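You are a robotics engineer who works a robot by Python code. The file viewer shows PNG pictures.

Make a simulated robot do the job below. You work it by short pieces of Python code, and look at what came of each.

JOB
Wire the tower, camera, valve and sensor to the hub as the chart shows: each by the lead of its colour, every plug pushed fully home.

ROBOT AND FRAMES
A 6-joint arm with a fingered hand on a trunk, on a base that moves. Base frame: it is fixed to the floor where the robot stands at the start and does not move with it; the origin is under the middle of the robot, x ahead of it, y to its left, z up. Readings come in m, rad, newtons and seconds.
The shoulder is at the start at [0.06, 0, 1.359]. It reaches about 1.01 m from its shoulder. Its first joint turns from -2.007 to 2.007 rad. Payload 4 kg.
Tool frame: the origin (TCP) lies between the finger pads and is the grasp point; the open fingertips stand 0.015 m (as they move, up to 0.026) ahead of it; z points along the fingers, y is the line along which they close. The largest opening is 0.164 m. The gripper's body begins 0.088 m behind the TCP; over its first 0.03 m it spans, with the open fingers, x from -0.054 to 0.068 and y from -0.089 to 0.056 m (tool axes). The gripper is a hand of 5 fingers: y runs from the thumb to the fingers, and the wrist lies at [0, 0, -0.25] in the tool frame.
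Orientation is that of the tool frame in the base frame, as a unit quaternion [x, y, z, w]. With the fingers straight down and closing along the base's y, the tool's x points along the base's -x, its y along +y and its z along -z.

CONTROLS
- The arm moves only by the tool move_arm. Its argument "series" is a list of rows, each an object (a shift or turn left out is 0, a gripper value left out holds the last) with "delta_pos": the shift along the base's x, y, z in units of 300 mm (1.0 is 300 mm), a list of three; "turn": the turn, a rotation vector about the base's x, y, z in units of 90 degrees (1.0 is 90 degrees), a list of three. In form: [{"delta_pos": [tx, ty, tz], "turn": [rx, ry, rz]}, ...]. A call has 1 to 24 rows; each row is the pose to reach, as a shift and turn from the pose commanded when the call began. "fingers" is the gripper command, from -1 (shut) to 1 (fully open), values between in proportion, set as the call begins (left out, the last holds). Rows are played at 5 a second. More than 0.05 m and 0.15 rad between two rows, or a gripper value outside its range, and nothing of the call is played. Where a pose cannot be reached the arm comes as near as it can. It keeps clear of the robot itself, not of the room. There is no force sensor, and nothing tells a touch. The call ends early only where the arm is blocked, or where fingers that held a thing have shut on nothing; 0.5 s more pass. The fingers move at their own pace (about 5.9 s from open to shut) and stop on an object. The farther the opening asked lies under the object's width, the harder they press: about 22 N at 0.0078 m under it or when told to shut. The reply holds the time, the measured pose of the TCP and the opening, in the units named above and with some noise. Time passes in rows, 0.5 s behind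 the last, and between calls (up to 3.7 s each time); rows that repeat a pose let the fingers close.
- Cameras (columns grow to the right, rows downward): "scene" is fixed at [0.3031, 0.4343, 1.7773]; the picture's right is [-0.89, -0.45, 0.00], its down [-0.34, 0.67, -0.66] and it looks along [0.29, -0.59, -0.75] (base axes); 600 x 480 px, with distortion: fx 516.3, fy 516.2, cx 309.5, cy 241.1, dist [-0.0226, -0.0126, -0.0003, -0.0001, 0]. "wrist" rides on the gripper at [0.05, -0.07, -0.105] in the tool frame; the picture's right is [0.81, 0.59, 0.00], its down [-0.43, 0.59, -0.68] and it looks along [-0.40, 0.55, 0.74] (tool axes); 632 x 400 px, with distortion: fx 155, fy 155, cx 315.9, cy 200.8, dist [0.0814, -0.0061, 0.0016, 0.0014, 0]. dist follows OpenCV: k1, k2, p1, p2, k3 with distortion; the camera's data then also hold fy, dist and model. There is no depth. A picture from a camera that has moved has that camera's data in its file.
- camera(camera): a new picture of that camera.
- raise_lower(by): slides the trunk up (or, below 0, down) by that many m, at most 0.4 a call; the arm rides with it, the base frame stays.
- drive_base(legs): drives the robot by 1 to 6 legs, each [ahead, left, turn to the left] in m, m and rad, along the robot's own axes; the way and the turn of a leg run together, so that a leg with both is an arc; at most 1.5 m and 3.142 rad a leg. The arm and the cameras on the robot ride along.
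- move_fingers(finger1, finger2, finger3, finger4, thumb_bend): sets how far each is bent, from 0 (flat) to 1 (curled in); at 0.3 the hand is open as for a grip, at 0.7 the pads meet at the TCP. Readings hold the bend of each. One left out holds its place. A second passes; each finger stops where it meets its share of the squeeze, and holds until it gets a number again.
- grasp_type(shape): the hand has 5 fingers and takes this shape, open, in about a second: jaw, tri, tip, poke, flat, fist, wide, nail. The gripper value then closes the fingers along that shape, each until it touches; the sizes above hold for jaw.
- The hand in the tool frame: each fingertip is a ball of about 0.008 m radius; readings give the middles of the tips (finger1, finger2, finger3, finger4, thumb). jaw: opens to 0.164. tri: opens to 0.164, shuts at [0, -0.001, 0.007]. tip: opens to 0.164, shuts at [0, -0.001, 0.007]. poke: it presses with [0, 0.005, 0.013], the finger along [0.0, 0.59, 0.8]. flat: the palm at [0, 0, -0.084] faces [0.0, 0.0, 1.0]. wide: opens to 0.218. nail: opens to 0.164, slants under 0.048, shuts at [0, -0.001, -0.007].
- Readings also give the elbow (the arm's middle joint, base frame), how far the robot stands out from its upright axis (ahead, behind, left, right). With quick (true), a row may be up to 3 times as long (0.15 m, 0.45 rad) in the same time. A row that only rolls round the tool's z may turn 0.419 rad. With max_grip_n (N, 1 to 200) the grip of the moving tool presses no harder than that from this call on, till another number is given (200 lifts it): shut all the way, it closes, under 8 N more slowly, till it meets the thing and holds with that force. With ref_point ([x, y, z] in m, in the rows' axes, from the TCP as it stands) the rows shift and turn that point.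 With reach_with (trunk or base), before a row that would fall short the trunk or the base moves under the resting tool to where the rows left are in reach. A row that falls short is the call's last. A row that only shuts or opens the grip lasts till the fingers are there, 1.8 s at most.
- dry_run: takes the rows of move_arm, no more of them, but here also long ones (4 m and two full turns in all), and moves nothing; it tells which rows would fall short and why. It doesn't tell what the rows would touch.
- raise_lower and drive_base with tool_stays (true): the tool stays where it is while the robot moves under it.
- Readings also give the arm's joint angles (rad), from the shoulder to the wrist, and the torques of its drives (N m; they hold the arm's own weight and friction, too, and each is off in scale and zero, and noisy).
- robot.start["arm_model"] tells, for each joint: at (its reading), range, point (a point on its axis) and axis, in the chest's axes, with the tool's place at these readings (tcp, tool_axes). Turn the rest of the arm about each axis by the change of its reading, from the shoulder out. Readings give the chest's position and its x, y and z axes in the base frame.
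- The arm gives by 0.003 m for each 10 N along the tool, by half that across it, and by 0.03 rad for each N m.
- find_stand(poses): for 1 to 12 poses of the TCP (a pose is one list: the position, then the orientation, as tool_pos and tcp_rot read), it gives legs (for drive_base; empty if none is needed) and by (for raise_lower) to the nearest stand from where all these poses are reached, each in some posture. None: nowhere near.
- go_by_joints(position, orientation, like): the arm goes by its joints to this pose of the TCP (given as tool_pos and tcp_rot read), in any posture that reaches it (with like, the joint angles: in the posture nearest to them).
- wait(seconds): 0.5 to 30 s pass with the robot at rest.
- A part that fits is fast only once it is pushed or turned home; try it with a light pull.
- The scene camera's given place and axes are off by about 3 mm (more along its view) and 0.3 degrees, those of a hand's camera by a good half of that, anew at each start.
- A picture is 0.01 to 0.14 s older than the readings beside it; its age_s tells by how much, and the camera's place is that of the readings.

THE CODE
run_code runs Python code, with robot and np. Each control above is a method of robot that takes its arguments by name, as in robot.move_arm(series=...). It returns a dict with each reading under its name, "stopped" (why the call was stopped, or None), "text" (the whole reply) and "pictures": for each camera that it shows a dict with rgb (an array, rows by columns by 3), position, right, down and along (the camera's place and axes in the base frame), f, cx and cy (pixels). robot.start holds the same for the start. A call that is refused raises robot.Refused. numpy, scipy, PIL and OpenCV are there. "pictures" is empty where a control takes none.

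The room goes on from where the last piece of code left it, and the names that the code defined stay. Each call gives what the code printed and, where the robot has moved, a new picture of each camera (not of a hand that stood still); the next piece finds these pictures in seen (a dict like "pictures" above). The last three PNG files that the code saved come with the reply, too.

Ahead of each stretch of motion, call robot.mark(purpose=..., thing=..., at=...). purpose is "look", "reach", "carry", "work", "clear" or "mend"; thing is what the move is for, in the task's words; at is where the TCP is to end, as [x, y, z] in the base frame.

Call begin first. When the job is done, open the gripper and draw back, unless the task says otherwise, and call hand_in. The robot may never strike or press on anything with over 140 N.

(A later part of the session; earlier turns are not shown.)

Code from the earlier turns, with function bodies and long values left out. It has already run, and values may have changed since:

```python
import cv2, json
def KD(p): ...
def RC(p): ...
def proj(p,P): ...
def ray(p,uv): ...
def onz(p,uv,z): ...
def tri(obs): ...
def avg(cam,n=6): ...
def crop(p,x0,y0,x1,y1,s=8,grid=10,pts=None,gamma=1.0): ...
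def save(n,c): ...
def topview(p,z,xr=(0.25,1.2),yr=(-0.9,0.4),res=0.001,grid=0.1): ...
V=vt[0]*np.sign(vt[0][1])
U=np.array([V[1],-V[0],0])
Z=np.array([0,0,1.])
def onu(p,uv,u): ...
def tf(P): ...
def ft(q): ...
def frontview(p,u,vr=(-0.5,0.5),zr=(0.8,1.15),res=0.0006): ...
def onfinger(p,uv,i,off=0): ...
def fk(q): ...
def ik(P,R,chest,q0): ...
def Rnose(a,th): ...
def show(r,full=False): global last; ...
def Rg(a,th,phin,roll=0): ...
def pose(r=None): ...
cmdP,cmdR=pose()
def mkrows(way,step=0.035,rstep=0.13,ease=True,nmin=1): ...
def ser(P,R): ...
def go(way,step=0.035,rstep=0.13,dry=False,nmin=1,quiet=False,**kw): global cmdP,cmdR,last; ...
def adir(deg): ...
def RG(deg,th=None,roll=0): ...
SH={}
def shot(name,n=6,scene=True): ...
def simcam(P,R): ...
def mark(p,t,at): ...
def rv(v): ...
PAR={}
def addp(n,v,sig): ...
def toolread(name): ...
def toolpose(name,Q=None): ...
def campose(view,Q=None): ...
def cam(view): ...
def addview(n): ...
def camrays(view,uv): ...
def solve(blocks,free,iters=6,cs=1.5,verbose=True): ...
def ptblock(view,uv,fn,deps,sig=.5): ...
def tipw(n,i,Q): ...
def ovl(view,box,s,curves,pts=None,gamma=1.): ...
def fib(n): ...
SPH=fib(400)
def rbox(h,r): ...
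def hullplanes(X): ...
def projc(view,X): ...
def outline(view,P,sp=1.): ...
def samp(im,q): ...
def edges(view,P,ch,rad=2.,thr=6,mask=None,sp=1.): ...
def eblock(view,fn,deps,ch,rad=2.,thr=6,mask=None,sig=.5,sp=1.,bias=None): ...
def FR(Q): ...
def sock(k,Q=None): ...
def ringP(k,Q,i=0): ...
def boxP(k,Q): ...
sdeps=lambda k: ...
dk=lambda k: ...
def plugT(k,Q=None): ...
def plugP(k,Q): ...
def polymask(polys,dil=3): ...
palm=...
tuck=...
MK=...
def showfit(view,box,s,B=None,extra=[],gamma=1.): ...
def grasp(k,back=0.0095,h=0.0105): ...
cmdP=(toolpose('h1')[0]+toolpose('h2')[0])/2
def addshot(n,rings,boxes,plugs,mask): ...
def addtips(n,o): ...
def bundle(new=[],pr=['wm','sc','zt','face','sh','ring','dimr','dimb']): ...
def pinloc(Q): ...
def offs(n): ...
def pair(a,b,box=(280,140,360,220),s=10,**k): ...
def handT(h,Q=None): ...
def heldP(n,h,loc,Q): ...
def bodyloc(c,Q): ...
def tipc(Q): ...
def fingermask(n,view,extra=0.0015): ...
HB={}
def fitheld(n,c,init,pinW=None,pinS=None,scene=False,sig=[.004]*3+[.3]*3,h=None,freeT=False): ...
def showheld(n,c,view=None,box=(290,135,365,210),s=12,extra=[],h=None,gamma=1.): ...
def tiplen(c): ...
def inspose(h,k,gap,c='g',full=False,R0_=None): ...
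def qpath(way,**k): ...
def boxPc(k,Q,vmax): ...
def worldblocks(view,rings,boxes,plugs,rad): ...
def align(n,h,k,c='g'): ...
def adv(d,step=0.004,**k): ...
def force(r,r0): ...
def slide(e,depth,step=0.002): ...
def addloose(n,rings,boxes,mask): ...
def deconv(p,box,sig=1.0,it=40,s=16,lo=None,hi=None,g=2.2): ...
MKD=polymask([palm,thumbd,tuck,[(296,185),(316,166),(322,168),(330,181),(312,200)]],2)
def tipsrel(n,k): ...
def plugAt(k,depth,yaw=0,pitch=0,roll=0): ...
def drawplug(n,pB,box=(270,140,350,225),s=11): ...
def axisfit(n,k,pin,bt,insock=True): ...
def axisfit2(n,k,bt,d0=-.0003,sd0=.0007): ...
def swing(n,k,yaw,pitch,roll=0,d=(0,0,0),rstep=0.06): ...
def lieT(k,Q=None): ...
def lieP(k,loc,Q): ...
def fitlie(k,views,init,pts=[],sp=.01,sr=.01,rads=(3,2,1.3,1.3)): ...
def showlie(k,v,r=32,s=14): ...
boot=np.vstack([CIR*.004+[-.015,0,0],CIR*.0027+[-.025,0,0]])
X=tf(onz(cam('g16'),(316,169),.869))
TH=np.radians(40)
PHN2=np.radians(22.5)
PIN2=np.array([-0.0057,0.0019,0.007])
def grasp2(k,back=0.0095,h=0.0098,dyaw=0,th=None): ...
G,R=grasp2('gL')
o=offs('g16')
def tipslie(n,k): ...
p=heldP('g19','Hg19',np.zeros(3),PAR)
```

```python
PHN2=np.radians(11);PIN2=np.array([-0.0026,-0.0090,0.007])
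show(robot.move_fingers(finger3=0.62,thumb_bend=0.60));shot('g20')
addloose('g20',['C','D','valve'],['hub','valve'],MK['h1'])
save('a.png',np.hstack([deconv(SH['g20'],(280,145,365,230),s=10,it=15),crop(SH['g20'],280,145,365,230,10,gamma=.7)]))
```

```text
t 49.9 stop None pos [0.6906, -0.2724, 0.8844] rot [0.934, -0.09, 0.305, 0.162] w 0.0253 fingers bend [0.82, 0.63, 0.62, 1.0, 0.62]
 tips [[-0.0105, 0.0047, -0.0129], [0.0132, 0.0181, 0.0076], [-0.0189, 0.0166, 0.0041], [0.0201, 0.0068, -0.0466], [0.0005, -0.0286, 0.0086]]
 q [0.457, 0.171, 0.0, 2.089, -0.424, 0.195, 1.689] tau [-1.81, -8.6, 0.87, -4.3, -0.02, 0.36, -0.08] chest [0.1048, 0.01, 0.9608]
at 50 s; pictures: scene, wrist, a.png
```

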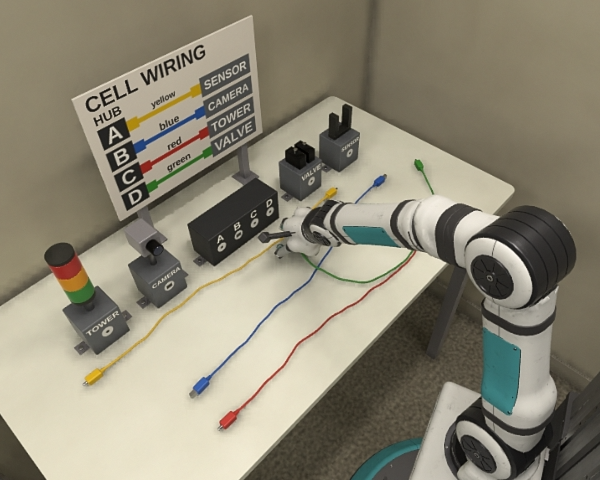

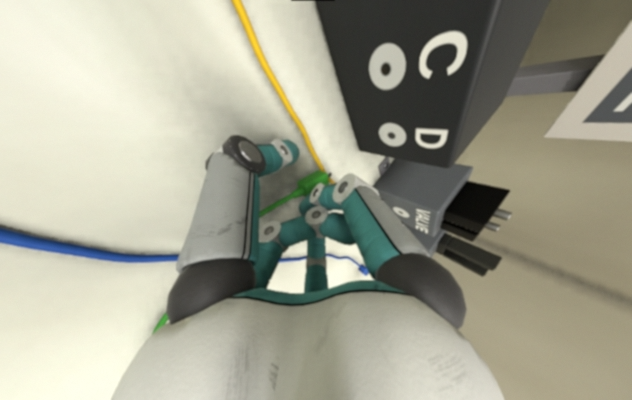

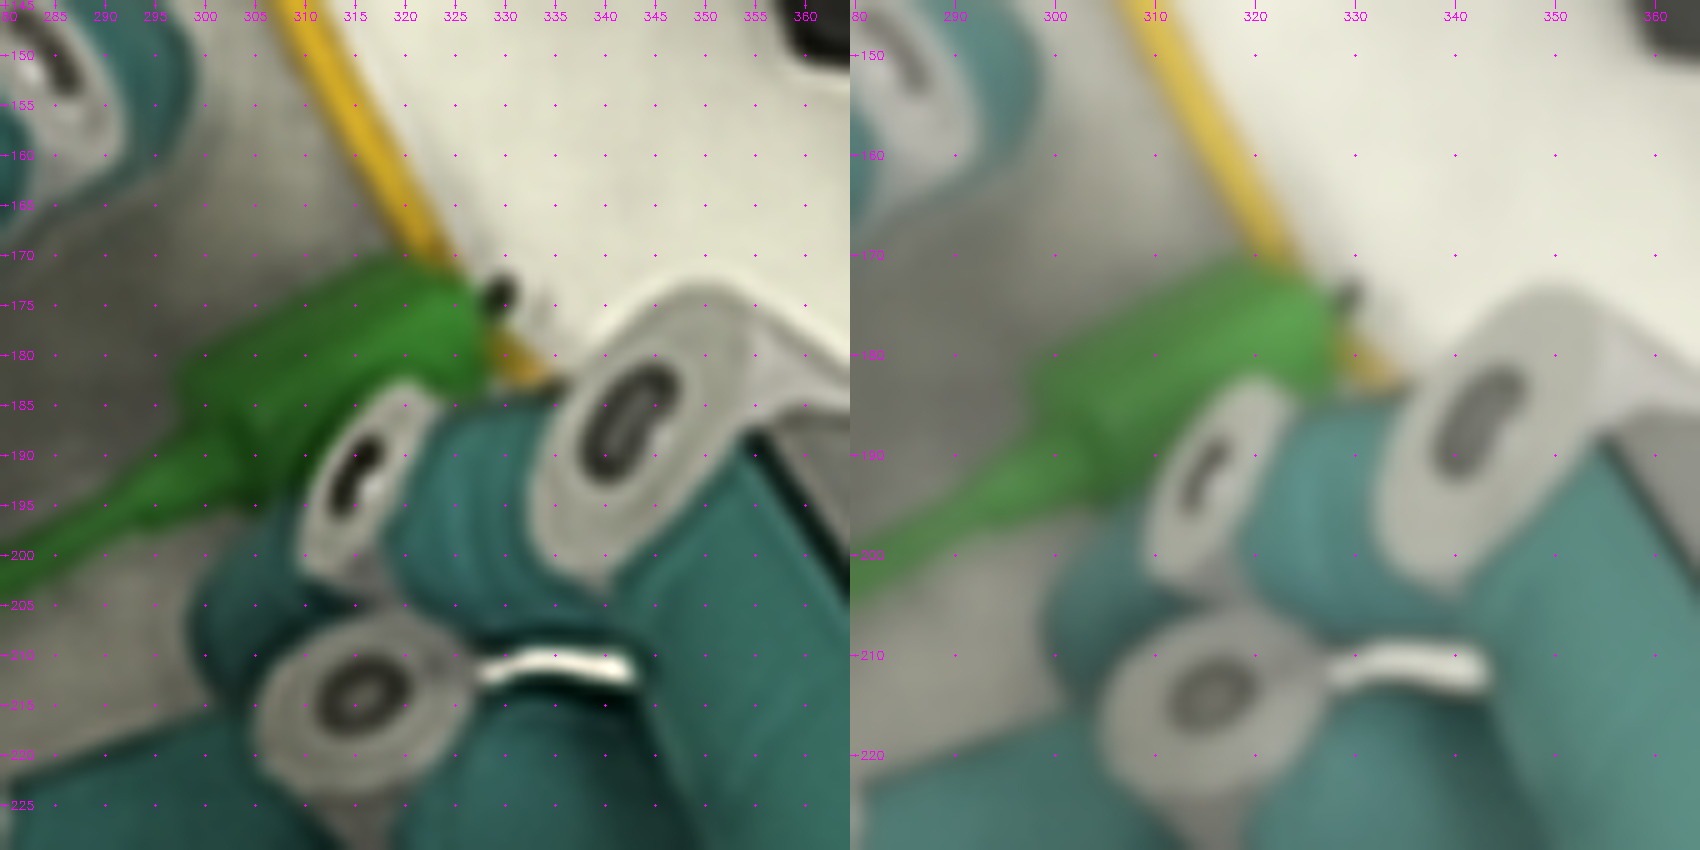

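```python
fitlie('gL',['g20'],[.745,-.078,-.45,0,0],[('g20',(329.3,174),.02225,.5),('g20',(293.5,194.3),-.025,.5)])
G,R=grasp2('gL')
go([(cmdP+0.014*Z-0.004*U,cmdR),(G-0.027*R[:,2],R)],step=0.012)
show(robot.move_fingers(finger2=0.645,finger3=0.695));shot('g21')
addloose('g21',['C','D','valve'],['hub','valve'],MK['h1'])
save('a.png',np.hstack([showlie('gL','g21'),crop(SH['g21'],250,130,378,258,7,gamma=.7)]))
```

```text
gL [747.2 -79.3] yaw,pitch,roll [-24.6   0.1   0. ] sd [0.21 0.2 ] [0.8 0.6 0.6] [[0.6, -0.6], [-1.6, 0.4]]
t 51.8 stop None pos [0.6686, -0.2712, 0.9005] rot [0.909, -0.237, 0.308, 0.151] w 0.0244 fingers bend [0.82, 0.63, 0.62, 1.0, 0.6]
 tips [[-0.0105, 0.0047, -0.0129], [0.0132, 0.0181, 0.0076], [-0.014, 0.0192, 0.0064], [0.0201, 0.0068, -0.0466], [0.0003, -0.029, 0.007]]
 q [0.431, 0.105, 0.0, 2.122, -0.668, 0.29, 2.234] tau [0.75, -12.82, 0.22, -10.32, -0.12, -0.41, 0.03] chest [0.1061, 0.0096, 0.9602]
 rows 5 err mm uvz [-0.6 -0.3  1.3] mrad [-5.7  2.1  5.3]
t 52.6 stop None pos [0.6687, -0.2713, 0.9005] rot [0.909, -0.237, 0.308, 0.152] w 0.0244 fingers bend [0.82, 0.64, 0.67, 1.0, 0.6]
 tips [[-0.0105, 0.0047, -0.0129], [0.0117, 0.018, 0.0068], [-0.0082, 0.0107, 0.0075], [0.0201, 0.0068, -0.0466], [0.0003, -0.029, 0.007]]
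 q [0.431, 0.105, 0.0, 2.122, -0.668, 0.29, 2.232] tau [0.55, -13.21, 0.54, -9.81, -0.24, -0.56, 0.13] chest [0.1061, 0.0096, 0.9602]
at 53 s; pictures: scene, wrist, a.png
```

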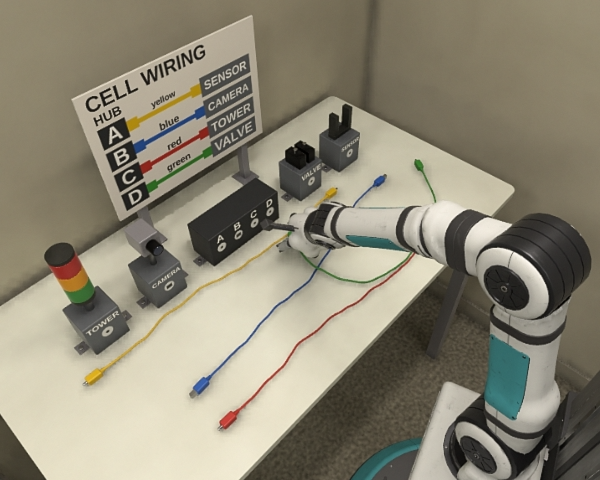

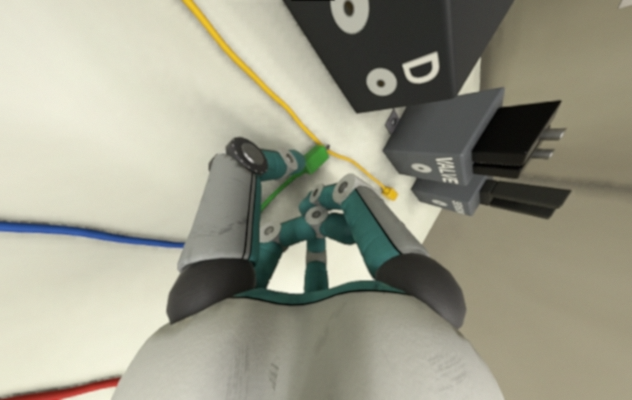

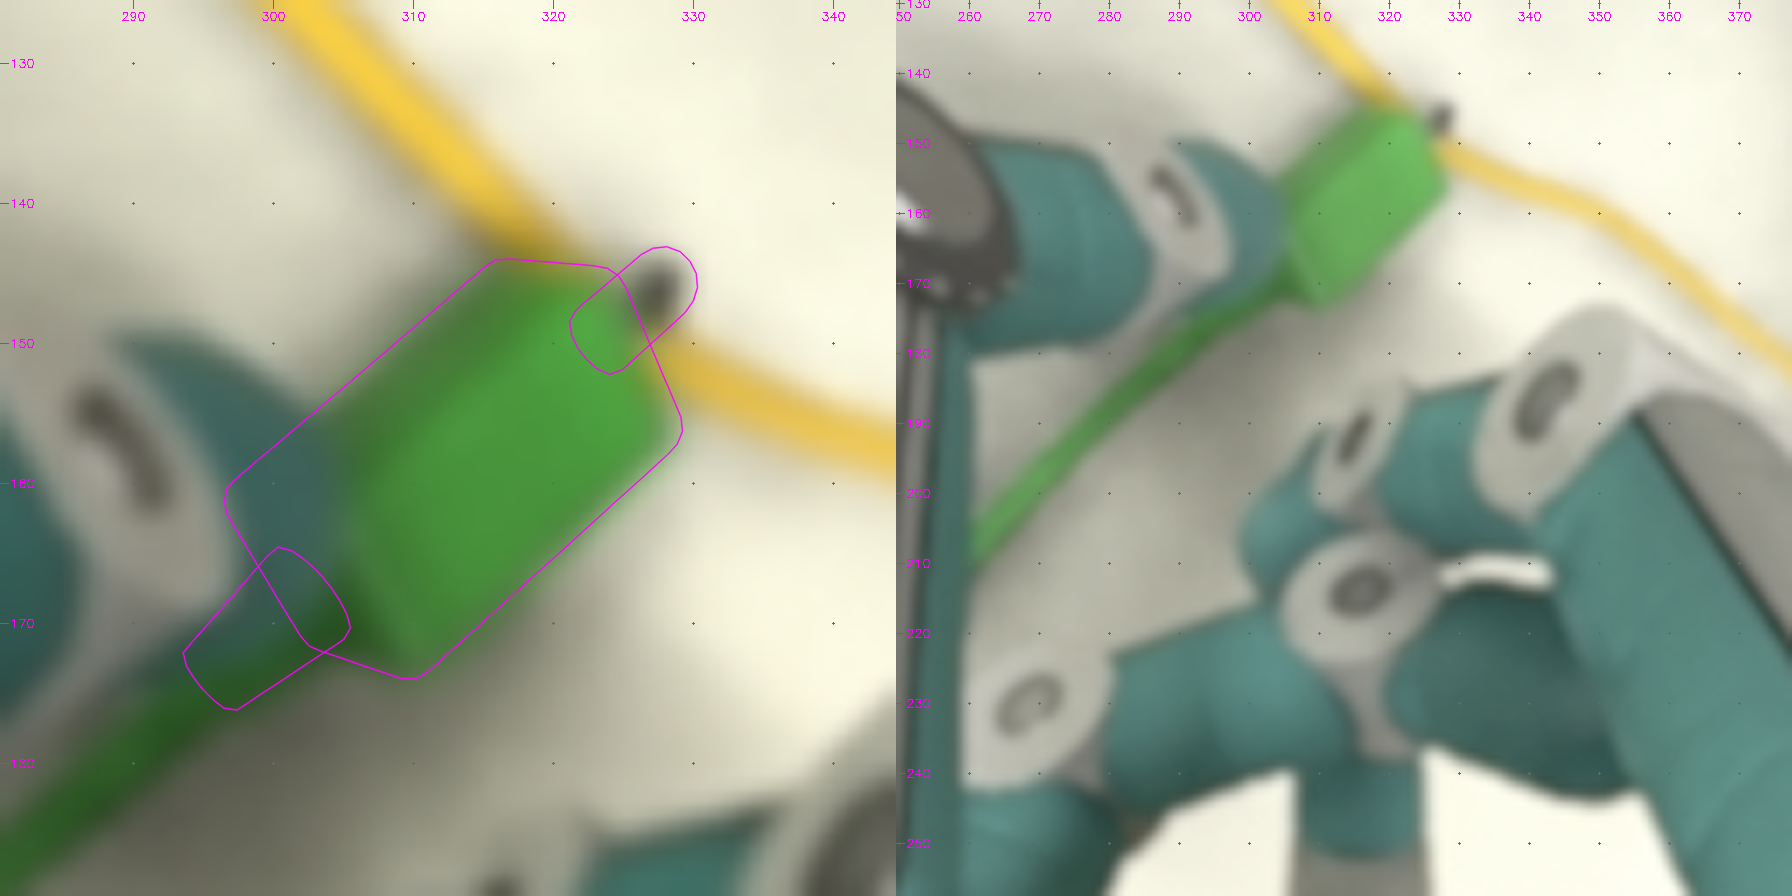

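```python
G,R=grasp2('gL',h=0.0105);o=offs('g21');print(o*1e3)
go([(G-0.5*(o+np.array([.0007,0,-.0003])),R)],step=0.009);shot('g22')
addloose('g22',['C','D','valve'],['hub','valve'],MK['h1']);tipslie('g22','gL')
show(robot.move_fingers(thumb_bend=0.74));shot('g23')
save('a.png',pair('g22','g23',(250,140,360,260),8,gamma=.7))
```

```text
[ 0.14219065 -0.59847156  0.29464542]
t 53.7 stop None pos [0.6815, -0.2811, 0.8788] rot [0.909, -0.236, 0.308, 0.152] w 0.0244 fingers bend [0.82, 0.64, 0.68, 1.0, 0.6]
 tips [[-0.0105, 0.0047, -0.0129], [0.0117, 0.018, 0.0068], [-0.0061, 0.0091, 0.0073], [0.0201, 0.0068, -0.0466], [0.0003, -0.029, 0.007]]
 q [0.44, 0.18, 0.0, 2.089, -0.752, 0.255, 2.314] tau [0.77, -13.87, 0.45, -9.01, -0.22, -0.41, 0.03] chest [0.1062, 0.0096, 0.9602]
 rows 3 err mm uvz [-0.8  0.8 -0.5] mrad [-8.1  2.9  6.5]
tips in plug f1,f2,f3,th [[-26.3, -14.4, 14.5], [5.1, -23.1, 15.3], [-9.2, -17.9, 2.4], [-10.3, 20.7, 1.8]]
t 55.0 stop None pos [0.6811, -0.2809, 0.8793] rot [0.909, -0.237, 0.309, 0.15] w 0.0198 fingers bend [0.82, 0.64, 0.69, 1.0, 0.65]
 tips [[-0.0111, 0.0031, -0.0127], [0.0117, 0.018, 0.0068], [-0.0059, 0.0088, 0.0057], [0.0201, 0.0068, -0.0466], [-0.0001, -0.0217, 0.0083]]
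 q [0.44, 0.178, 0.0, 2.091, -0.747, 0.253, 2.309] tau [1.0, -13.4, 0.84, -8.66, -0.16, -0.15, -0.04] chest [0.1061, 0.0098, 0.9602]
at 55 s; pictures: scene, wrist, a.png
```

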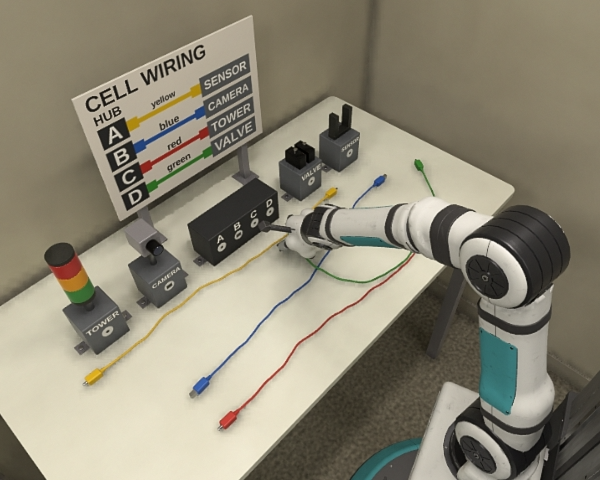

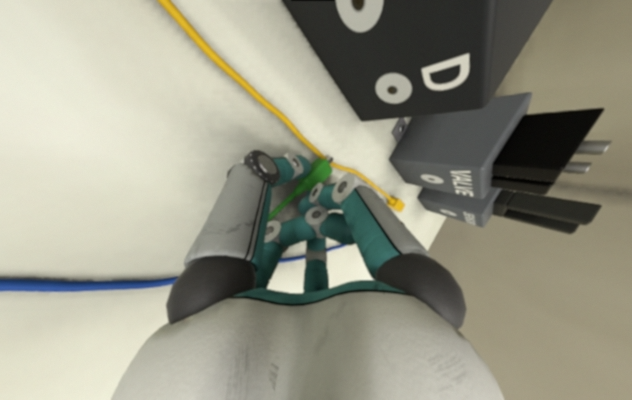

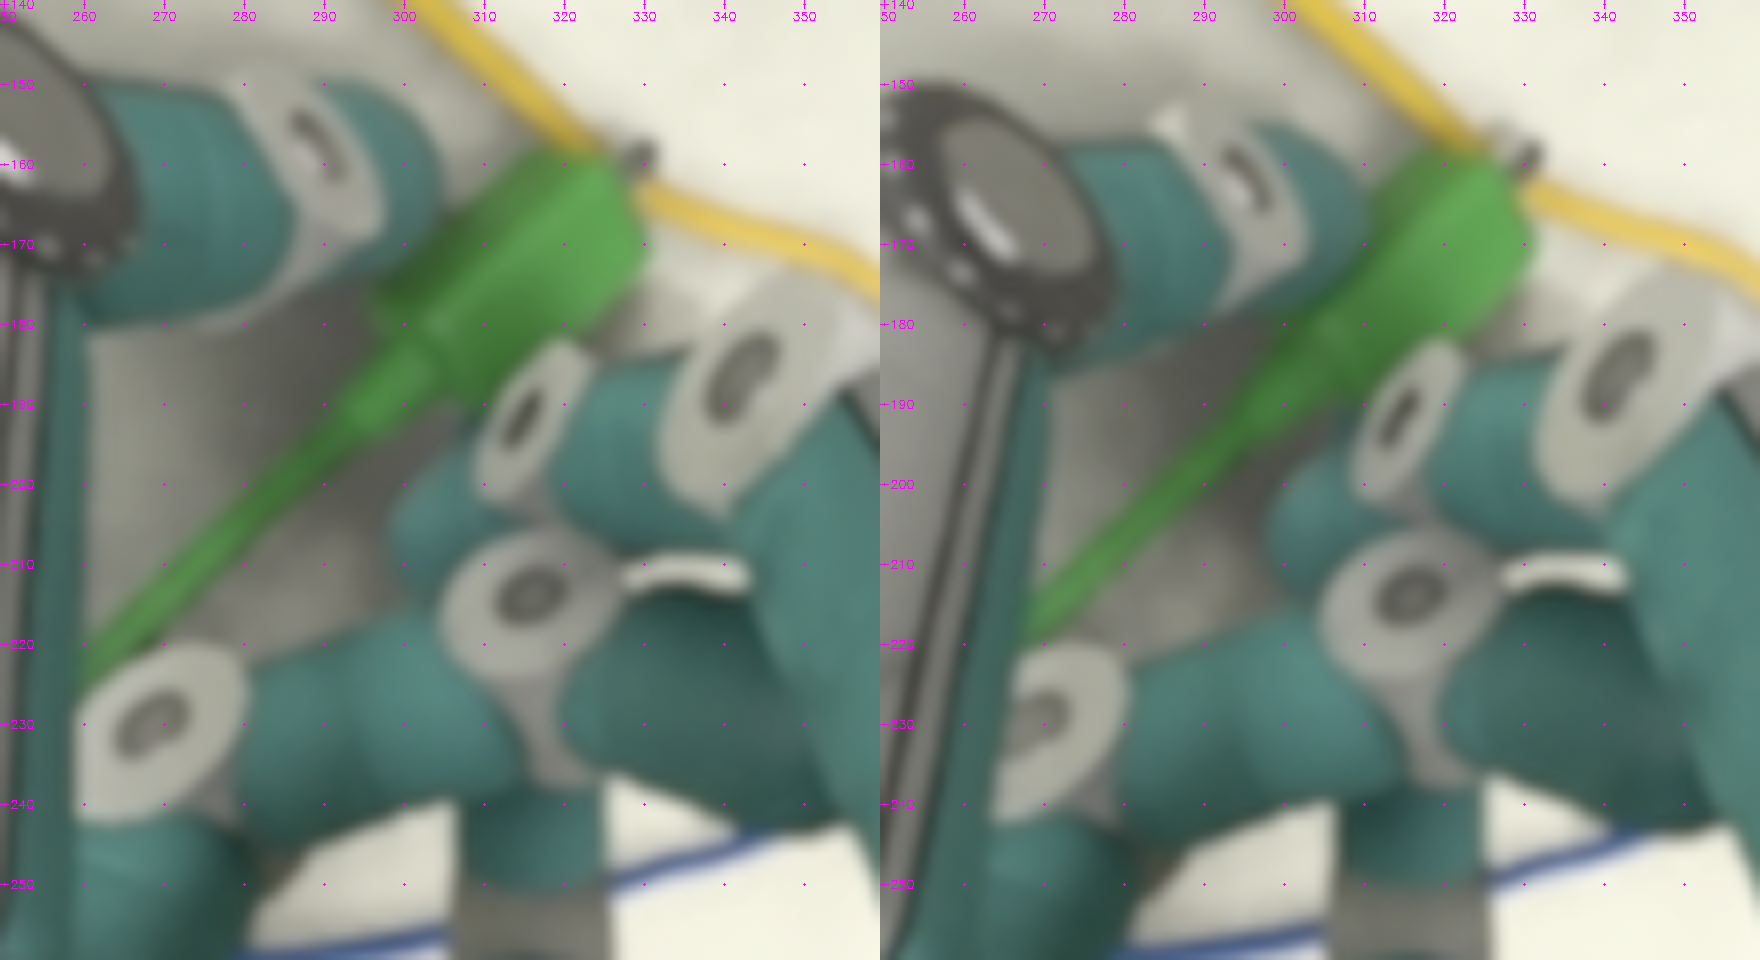

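```python
mark('carry','left plug of the green lead, to hub socket D',sock('D')-0.045*U)
go([(cmdP+0.002*Z,cmdR,0.001),(cmdP+0.016*Z,cmdR)],step=0.005);shot('g24')
save('a.png',pair('g23','g24',(250,140,360,260),8,gamma=.7))
```

```text
t 56.7 stop None pos [0.6835, -0.2822, 0.8954] rot [0.907, -0.241, 0.31, 0.152] w 0.0198 fingers bend [0.82, 0.64, 0.69, 1.0, 0.7]
 tips [[-0.0111, 0.0031, -0.0127], [0.0117, 0.018, 0.0068], [-0.0063, 0.0087, 0.007], [0.0201, 0.0068, -0.0466], [-0.0002, -0.0214, 0.0102]]
 q [0.438, 0.155, 0.0, 2.073, -0.667, 0.29, 2.234] tau [0.7, -14.69, 0.37, -9.59, -0.24, -0.58, -0.03] chest [0.1063, 0.0096, 0.9602]
 rows 5 err mm uvz [1.5 0.3 0.1] mrad [-6.6 -3.5 -3. ]
at 57 s; pictures: scene, wrist, a.png
```

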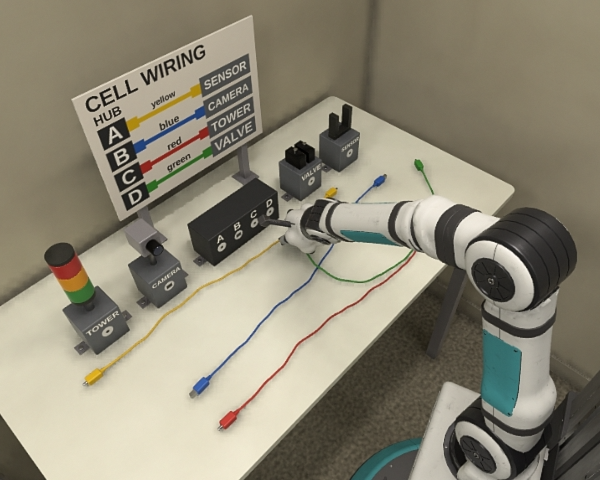

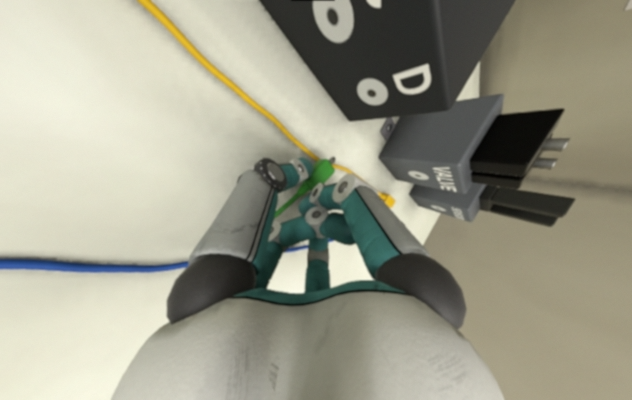

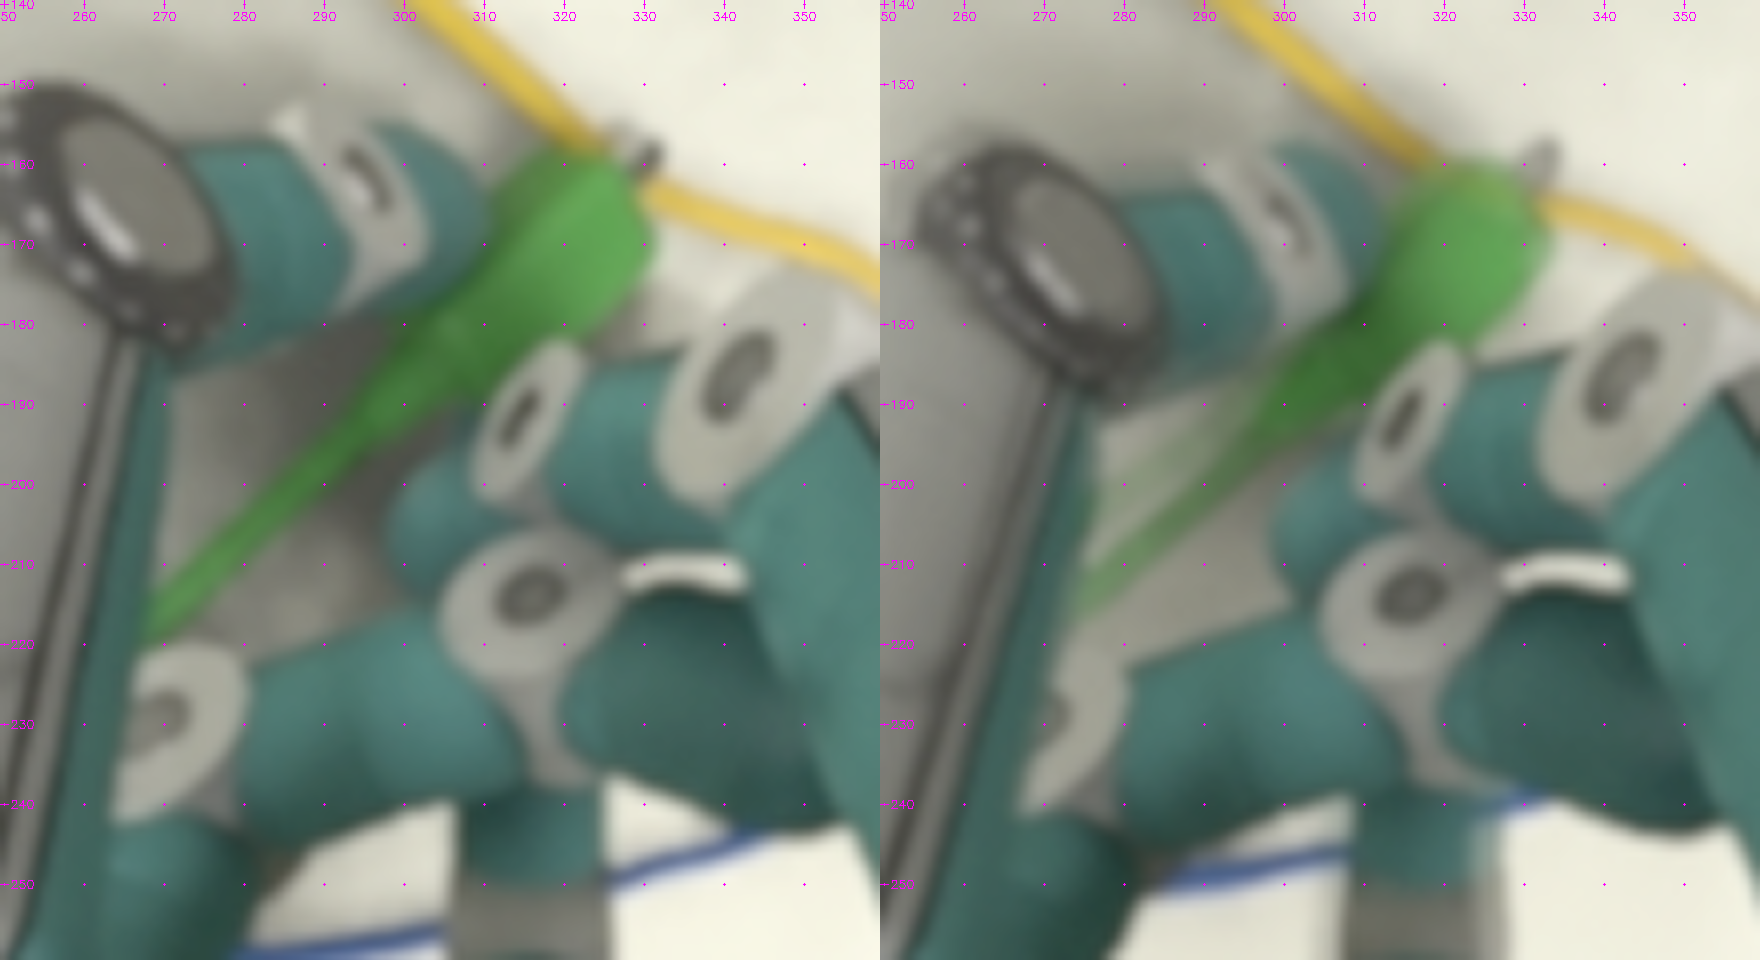

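```python
show(robot.wait(seconds=0.5));shot('g25')
save('a.png',pair('g24','g25',(250,140,360,260),8,gamma=.7))
```

```text
t 58.0 stop None pos [0.6833, -0.2823, 0.8955] rot [0.907, -0.241, 0.31, 0.152] w 0.0199 fingers bend [0.83, 0.64, 0.68, 1.0, 0.7]
 tips [[-0.0111, 0.0031, -0.0127], [0.0117, 0.018, 0.0068], [-0.0091, 0.0069, 0.0069], [0.0201, 0.0068, -0.0466], [0.0002, -0.0205, 0.0113]]
 q [0.44, 0.154, 0.0, 2.075, -0.668, 0.288, 2.234] tau [0.23, -14.44, 0.22, -9.98, -0.19, -0.49, 0.04] chest [0.1062, 0.0096, 0.9602]
at 58 s; pictures: scene, wrist, a.png
```

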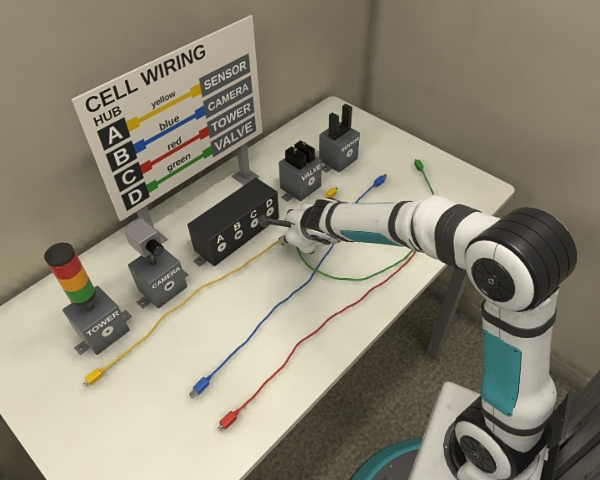

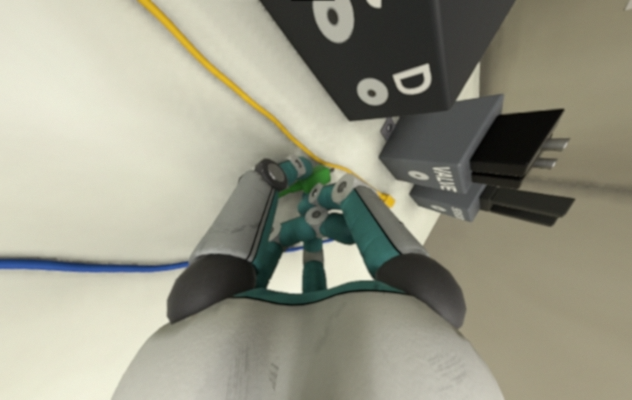

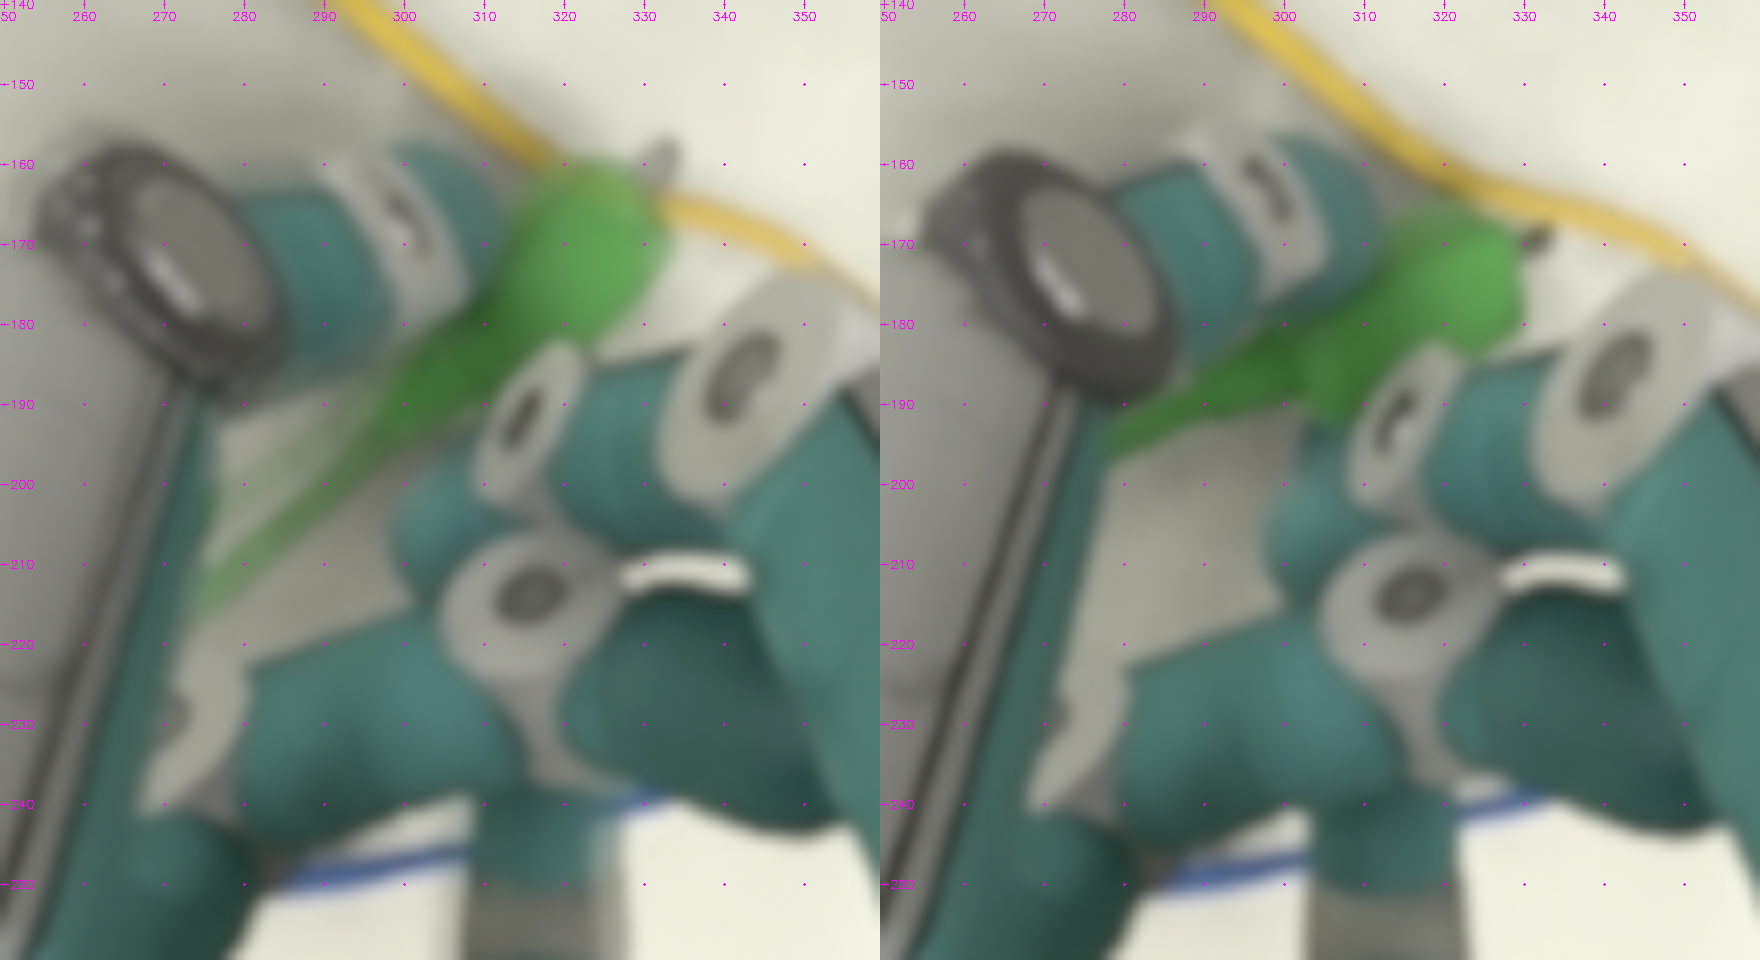

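```python
show(robot.move_fingers(thumb_bend=0.78))
go([(cmdP+0.012*Z+0.006*V+0.008*U,Rg(adir(-12),TH,PHN2))],step=0.004);shot('g26')
save('a.png',pair('g25','g26',(250,140,360,260),8,gamma=.7))
```

```text
t 59.1 stop None pos [0.6833, -0.2823, 0.8955] rot [0.907, -0.241, 0.31, 0.152] w 0.0048 fingers bend [0.82, 0.64, 0.6, 1.0, 0.77]
 tips [[-0.0106, 0.0043, -0.0132], [0.0119, 0.0154, 0.0063], [-0.0078, 0.0212, 0.0125], [0.0201, 0.0068, -0.0466], [0.0003, -0.0015, 0.0029]]
 q [0.44, 0.154, 0.0, 2.075, -0.668, 0.288, 2.234] tau [0.53, -14.36, 0.48, -9.62, -0.23, -0.47, 0.0] chest [0.1062, 0.0096, 0.9602]
t 61.3 stop None pos [0.6895, -0.2791, 0.9059] rot [0.928, -0.141, 0.325, 0.115] w 0.0048 fingers bend [0.82, 0.64, 0.6, 1.0, 0.77]
 tips [[-0.0106, 0.0043, -0.0132], [0.0119, 0.0154, 0.0063], [-0.0101, 0.022, 0.0128], [0.0201, 0.0068, -0.0466], [0.0003, -0.0015, 0.0029]]
 q [0.504, 0.14, 0.0, 2.061, 0.035, 0.236, 1.337] tau [0.08, -14.74, 0.43, -10.23, -0.12, -0.93, 0.03] chest [0.1062, 0.0095, 0.9602]
 rows 4 err mm uvz [-1.6 -1.1 -1.4] mrad [-1.2 -6.  -3. ]
at 61 s; pictures: scene, wrist, a.png
```

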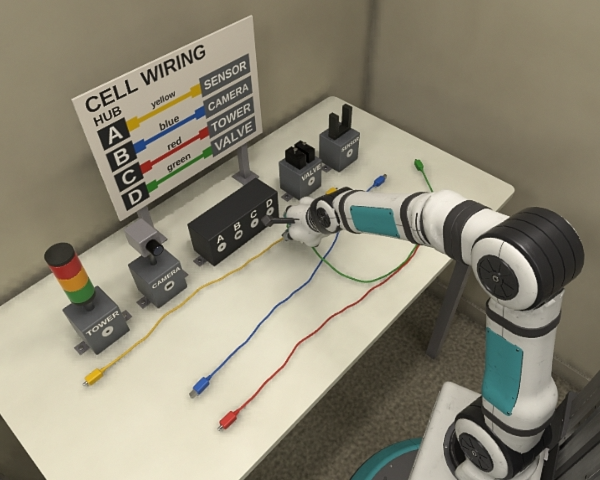

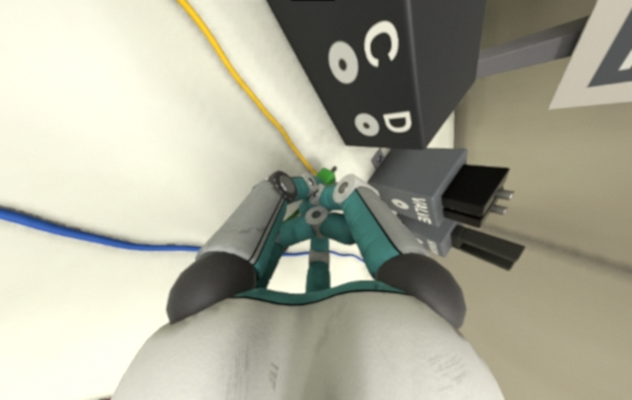

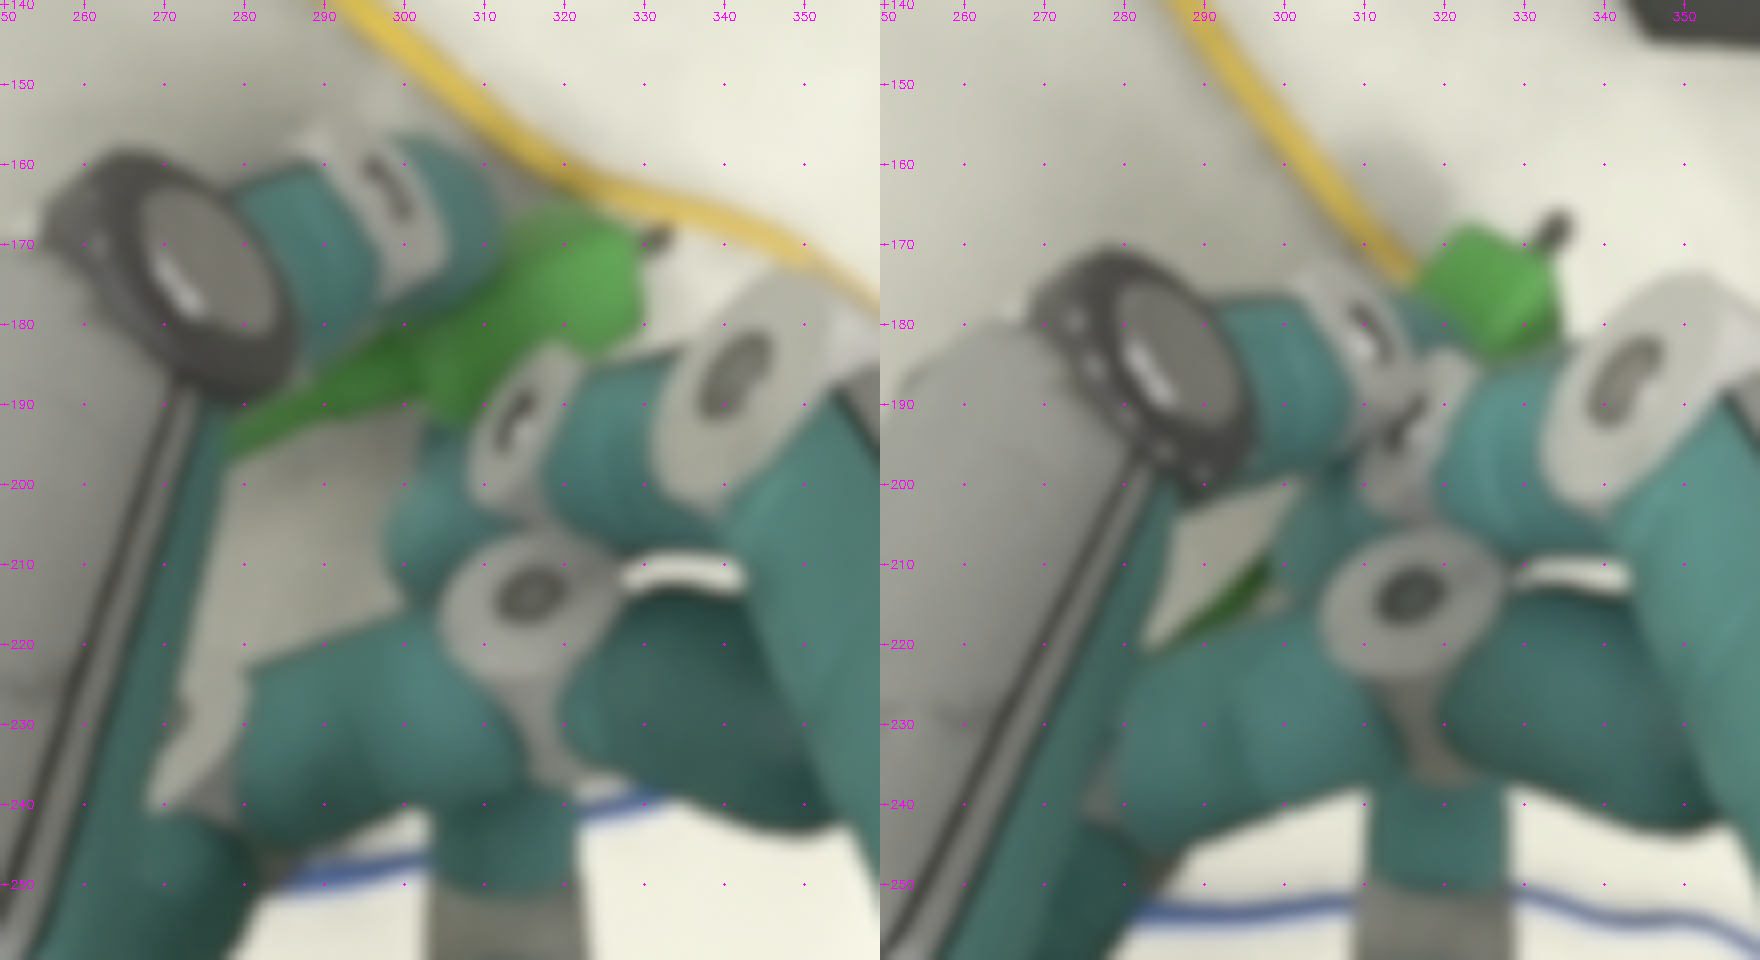

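```python
thumbe=[(194,258),(240,195),(266,178),(280,170),(292,176),(305,171),(320,178),(326,186),(305,202),(287,205),(272,290)]
MKE=polymask([palm,thumbe,tuck,[(314,178),(322,166),(337,164),(338,184),(325,190)]],2)
def fingermask(n,view,extra=0.0012):
    m=np.zeros(SH[view]['rgb'].shape[:2],np.uint8)
    o=outline(view,tipw(n,4,PAR)+(.008+extra)*SPH);cv2.fillPoly(m,[o.round().astype(np.int32)],1)
    if not view.endswith('_s'): m|=polymask([tuck],0)
    return cv2.dilate(m,np.ones((3,3),np.uint8))
def fitheld(n,c,init,pinW=None,pinS=None,scene=False,sig=[.004]*3+[.3]*3,h=None,cable=None,bootW=None,perp=.12,wrist=True,cableS=None):
    h=h or 'H'+n;addp(h,init,sig)
    tp=np.array(SH[n]['r']['fingertips']);dl=(tp[4]-tp[2])/np.linalg.norm(tp[4]-tp[2])
    def fc(Q):
        a,B=handT(h,Q);return np.array([((tp[4]-a)@B[:,1]+(tp[2]-a)@B[:,1]-.0006)/2/0.0005,dl@B[:,0]/perp,dl@B[:,2]/perp])
    B0=[(fc,[h])]
    tl=(lambda Q:tipc(Q)) if c!='b' else (lambda Q:np.array([.015+Q['usb'][0],0,0]))
    for v,uv,sg in((n,pinW,.3),(n+'_s',pinS,.3)):
        if uv is not None: B0.append(ptblock(v,uv,lambda Q:heldP(n,h,tl(Q),Q),[h,'T'+n,'pin'],sg))
    if bootW is not None: B0.append(ptblock(n,bootW,lambda Q:heldP(n,h,np.array([-.025,0,0]),Q),[h],.6))
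    for v,uv in((n,cable),(n+'_s',cableS)):
        if uv is None: continue
        def fl(Q,v=v,d=camrays(v,uv)[0]):
            p,R=campose(v,Q);X=(heldP(n,h,np.array([[0,0,0],[-.03,0,0]]),Q)-p)@R;N=np.cross(*X);return np.array([N@d/np.linalg.norm(N)*SH[v]['f']/1.0])
        B0.append((fl,[h]))
    solve(B0,[h],4,cs=50,verbose=False)
    for rad in(2.5,2,1.3,1.3):
        B=[eblock(v,lambda Q:heldP(n,h,bodyloc(c,Q),Q),[h,'T'+n,dk(c)],c,rad,8,fingermask(n,v),sig=.6,bias='bp') for v in([n] if wrist else [])+([n+'_s'] if scene else [])]
        sd=solve([b for b in B if b]+B0,[h],5,cs=1.5,verbose=False)
    HB[n]=(B,B0);d=PAR[h];a,Bm=handT(h)
    print(h,'mm',(d[:3]*1e3).round(2),'roll,pitch,yaw',np.degrees(d[3:]).round(1),'sd',(sd[h][:3]*1e3).round(2),np.degrees(sd[h][3:]).round(1))
    print(' tips in plug (f1,f2,f3,th)',((tp[[0,1,2,4]]-a)@Bm*1e3).round(1).tolist(),'res',[b[0](PAR).round(1).tolist() for b in B0])
    return h
addloose('g26',['C','D','valve'],['hub','valve'],MKE)
fitheld('g26','g',[.002,-.009,0,.4,0,.15],(333.6,168.6),cable=(296,211.8));align('g26','Hg26','D')
save('a.png',np.hstack([deconv(SH['g26'],(285,150,360,225),s=12,it=15),showheld('g26','g',box=(285,150,360,225),gamma=.7,extra=[heldP('g26','Hg26',boot,PAR)])]))
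```

```text
Hg26 mm [ 4.53 -8.52 -1.43] roll,pitch,yaw [14.5  1.7  7.7] sd [0.63 0.47 0.71] [3.5 1.5 1.4]
 tips in plug (f1,f2,f3,th) [[-31.0, 9.0, 13.8], [-0.4, 2.5, 19.7], [-10.6, -13.4, 5.1], [-12.4, 14.0, 7.3]] res [[-0.0, -0.5, 0.6], [-0.2, 0.2], [0.1]]
tip - socket (in, left, up) mm [-41.38 -13.03 -15.79] yaw,pitch,roll [-9.1  4.9 19.5] T [ 1.5 -0.3  0.3 -0.1 -2.2 -3. ]
at 61 s; pictures: a.png
```

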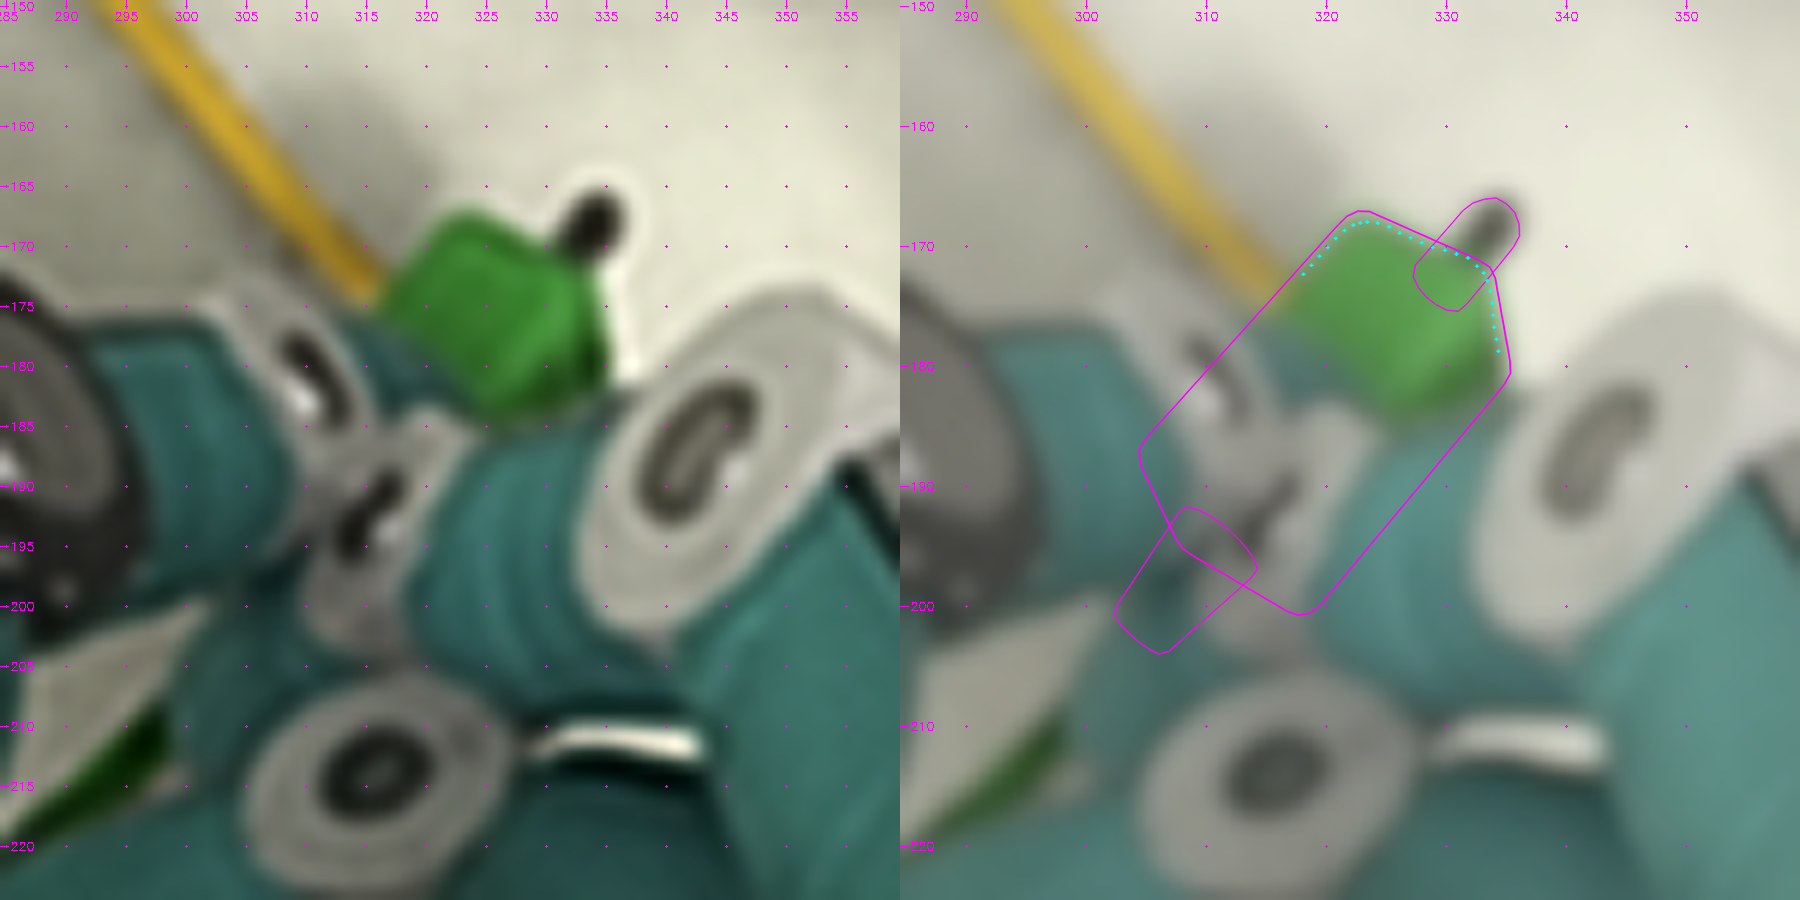

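```python
a,B=handT('Hg26');Fp=rv([0,0,np.radians(-4)])@FR(PAR);R=Fp@B.T
c=ft([.743,-.080,PAR['zt'][0]+.0076]);P=c-R@a;o=offs('g26');print(o*1e3)
way=[(P+0.005*Z,R),(P-0.0055*Z,R,0.003)];qpath(way,step=.012,rstep=.09)
mark('mend','seat the green plug deeper in the pinch',P)
go(way,step=.012,rstep=.09);shot('g27')
go([(cmdP+0.025*Z+0.005*U,cmdR)],step=.008);shot('g28')
save('a.png',pair('g27','g28',(270,150,360,240),10,gamma=.7))
```

```text
[-0.32584419 -0.87265635 -1.09431565]
8 rows min [ 0.38  0.13  0.    2.08 -1.84  0.16  1.49] max [ 0.49  0.17  0.    2.22 -0.16  0.26  3.  ] maxstep 0.6 err 0.0002
t 63.3 stop None pos [0.6826, -0.2648, 0.8765] rot [0.907, -0.034, 0.326, 0.265] w 0.0044 fingers bend [0.83, 0.64, 0.6, 1.0, 0.77]
 tips [[-0.011, 0.0057, -0.0131], [0.0119, 0.0154, 0.0063], [-0.008, 0.0234, 0.0133], [0.0201, 0.0068, -0.0466], [0.0001, 0.0, 0.0024]]
 q [0.379, 0.162, 0.0, 2.217, -1.847, 0.267, 3.007] tau [1.84, -9.59, 0.87, -4.55, 0.14, 0.37, 0.15] chest [0.1054, 0.0114, 0.9602]
 rows 8 err mm uvz [-0.3  0.1  4.1] mrad [-7.2 -4.3 -4.2]
t 64.5 stop None pos [0.6881, -0.2657, 0.8959] rot [0.908, -0.03, 0.325, 0.262] w 0.0047 fingers bend [0.83, 0.64, 0.6, 1.0, 0.77]
 tips [[-0.011, 0.0057, -0.0131], [0.0119, 0.0154, 0.0063], [-0.0089, 0.0225, 0.0132], [0.0201, 0.0068, -0.0466], [0.0004, -0.0008, 0.0029]]
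 q [0.379, 0.131, 0.0, 2.185, -1.6, 0.25, 2.749] tau [0.64, -14.14, 0.36, -9.64, -0.28, 0.35, 0.05] chest [0.1058, 0.0109, 0.96]
 rows 4 err mm uvz [ 0.3  0.8 -1.5] mrad [-3.7  0.   4.6]
at 65 s; pictures: scene, wrist, a.png
```

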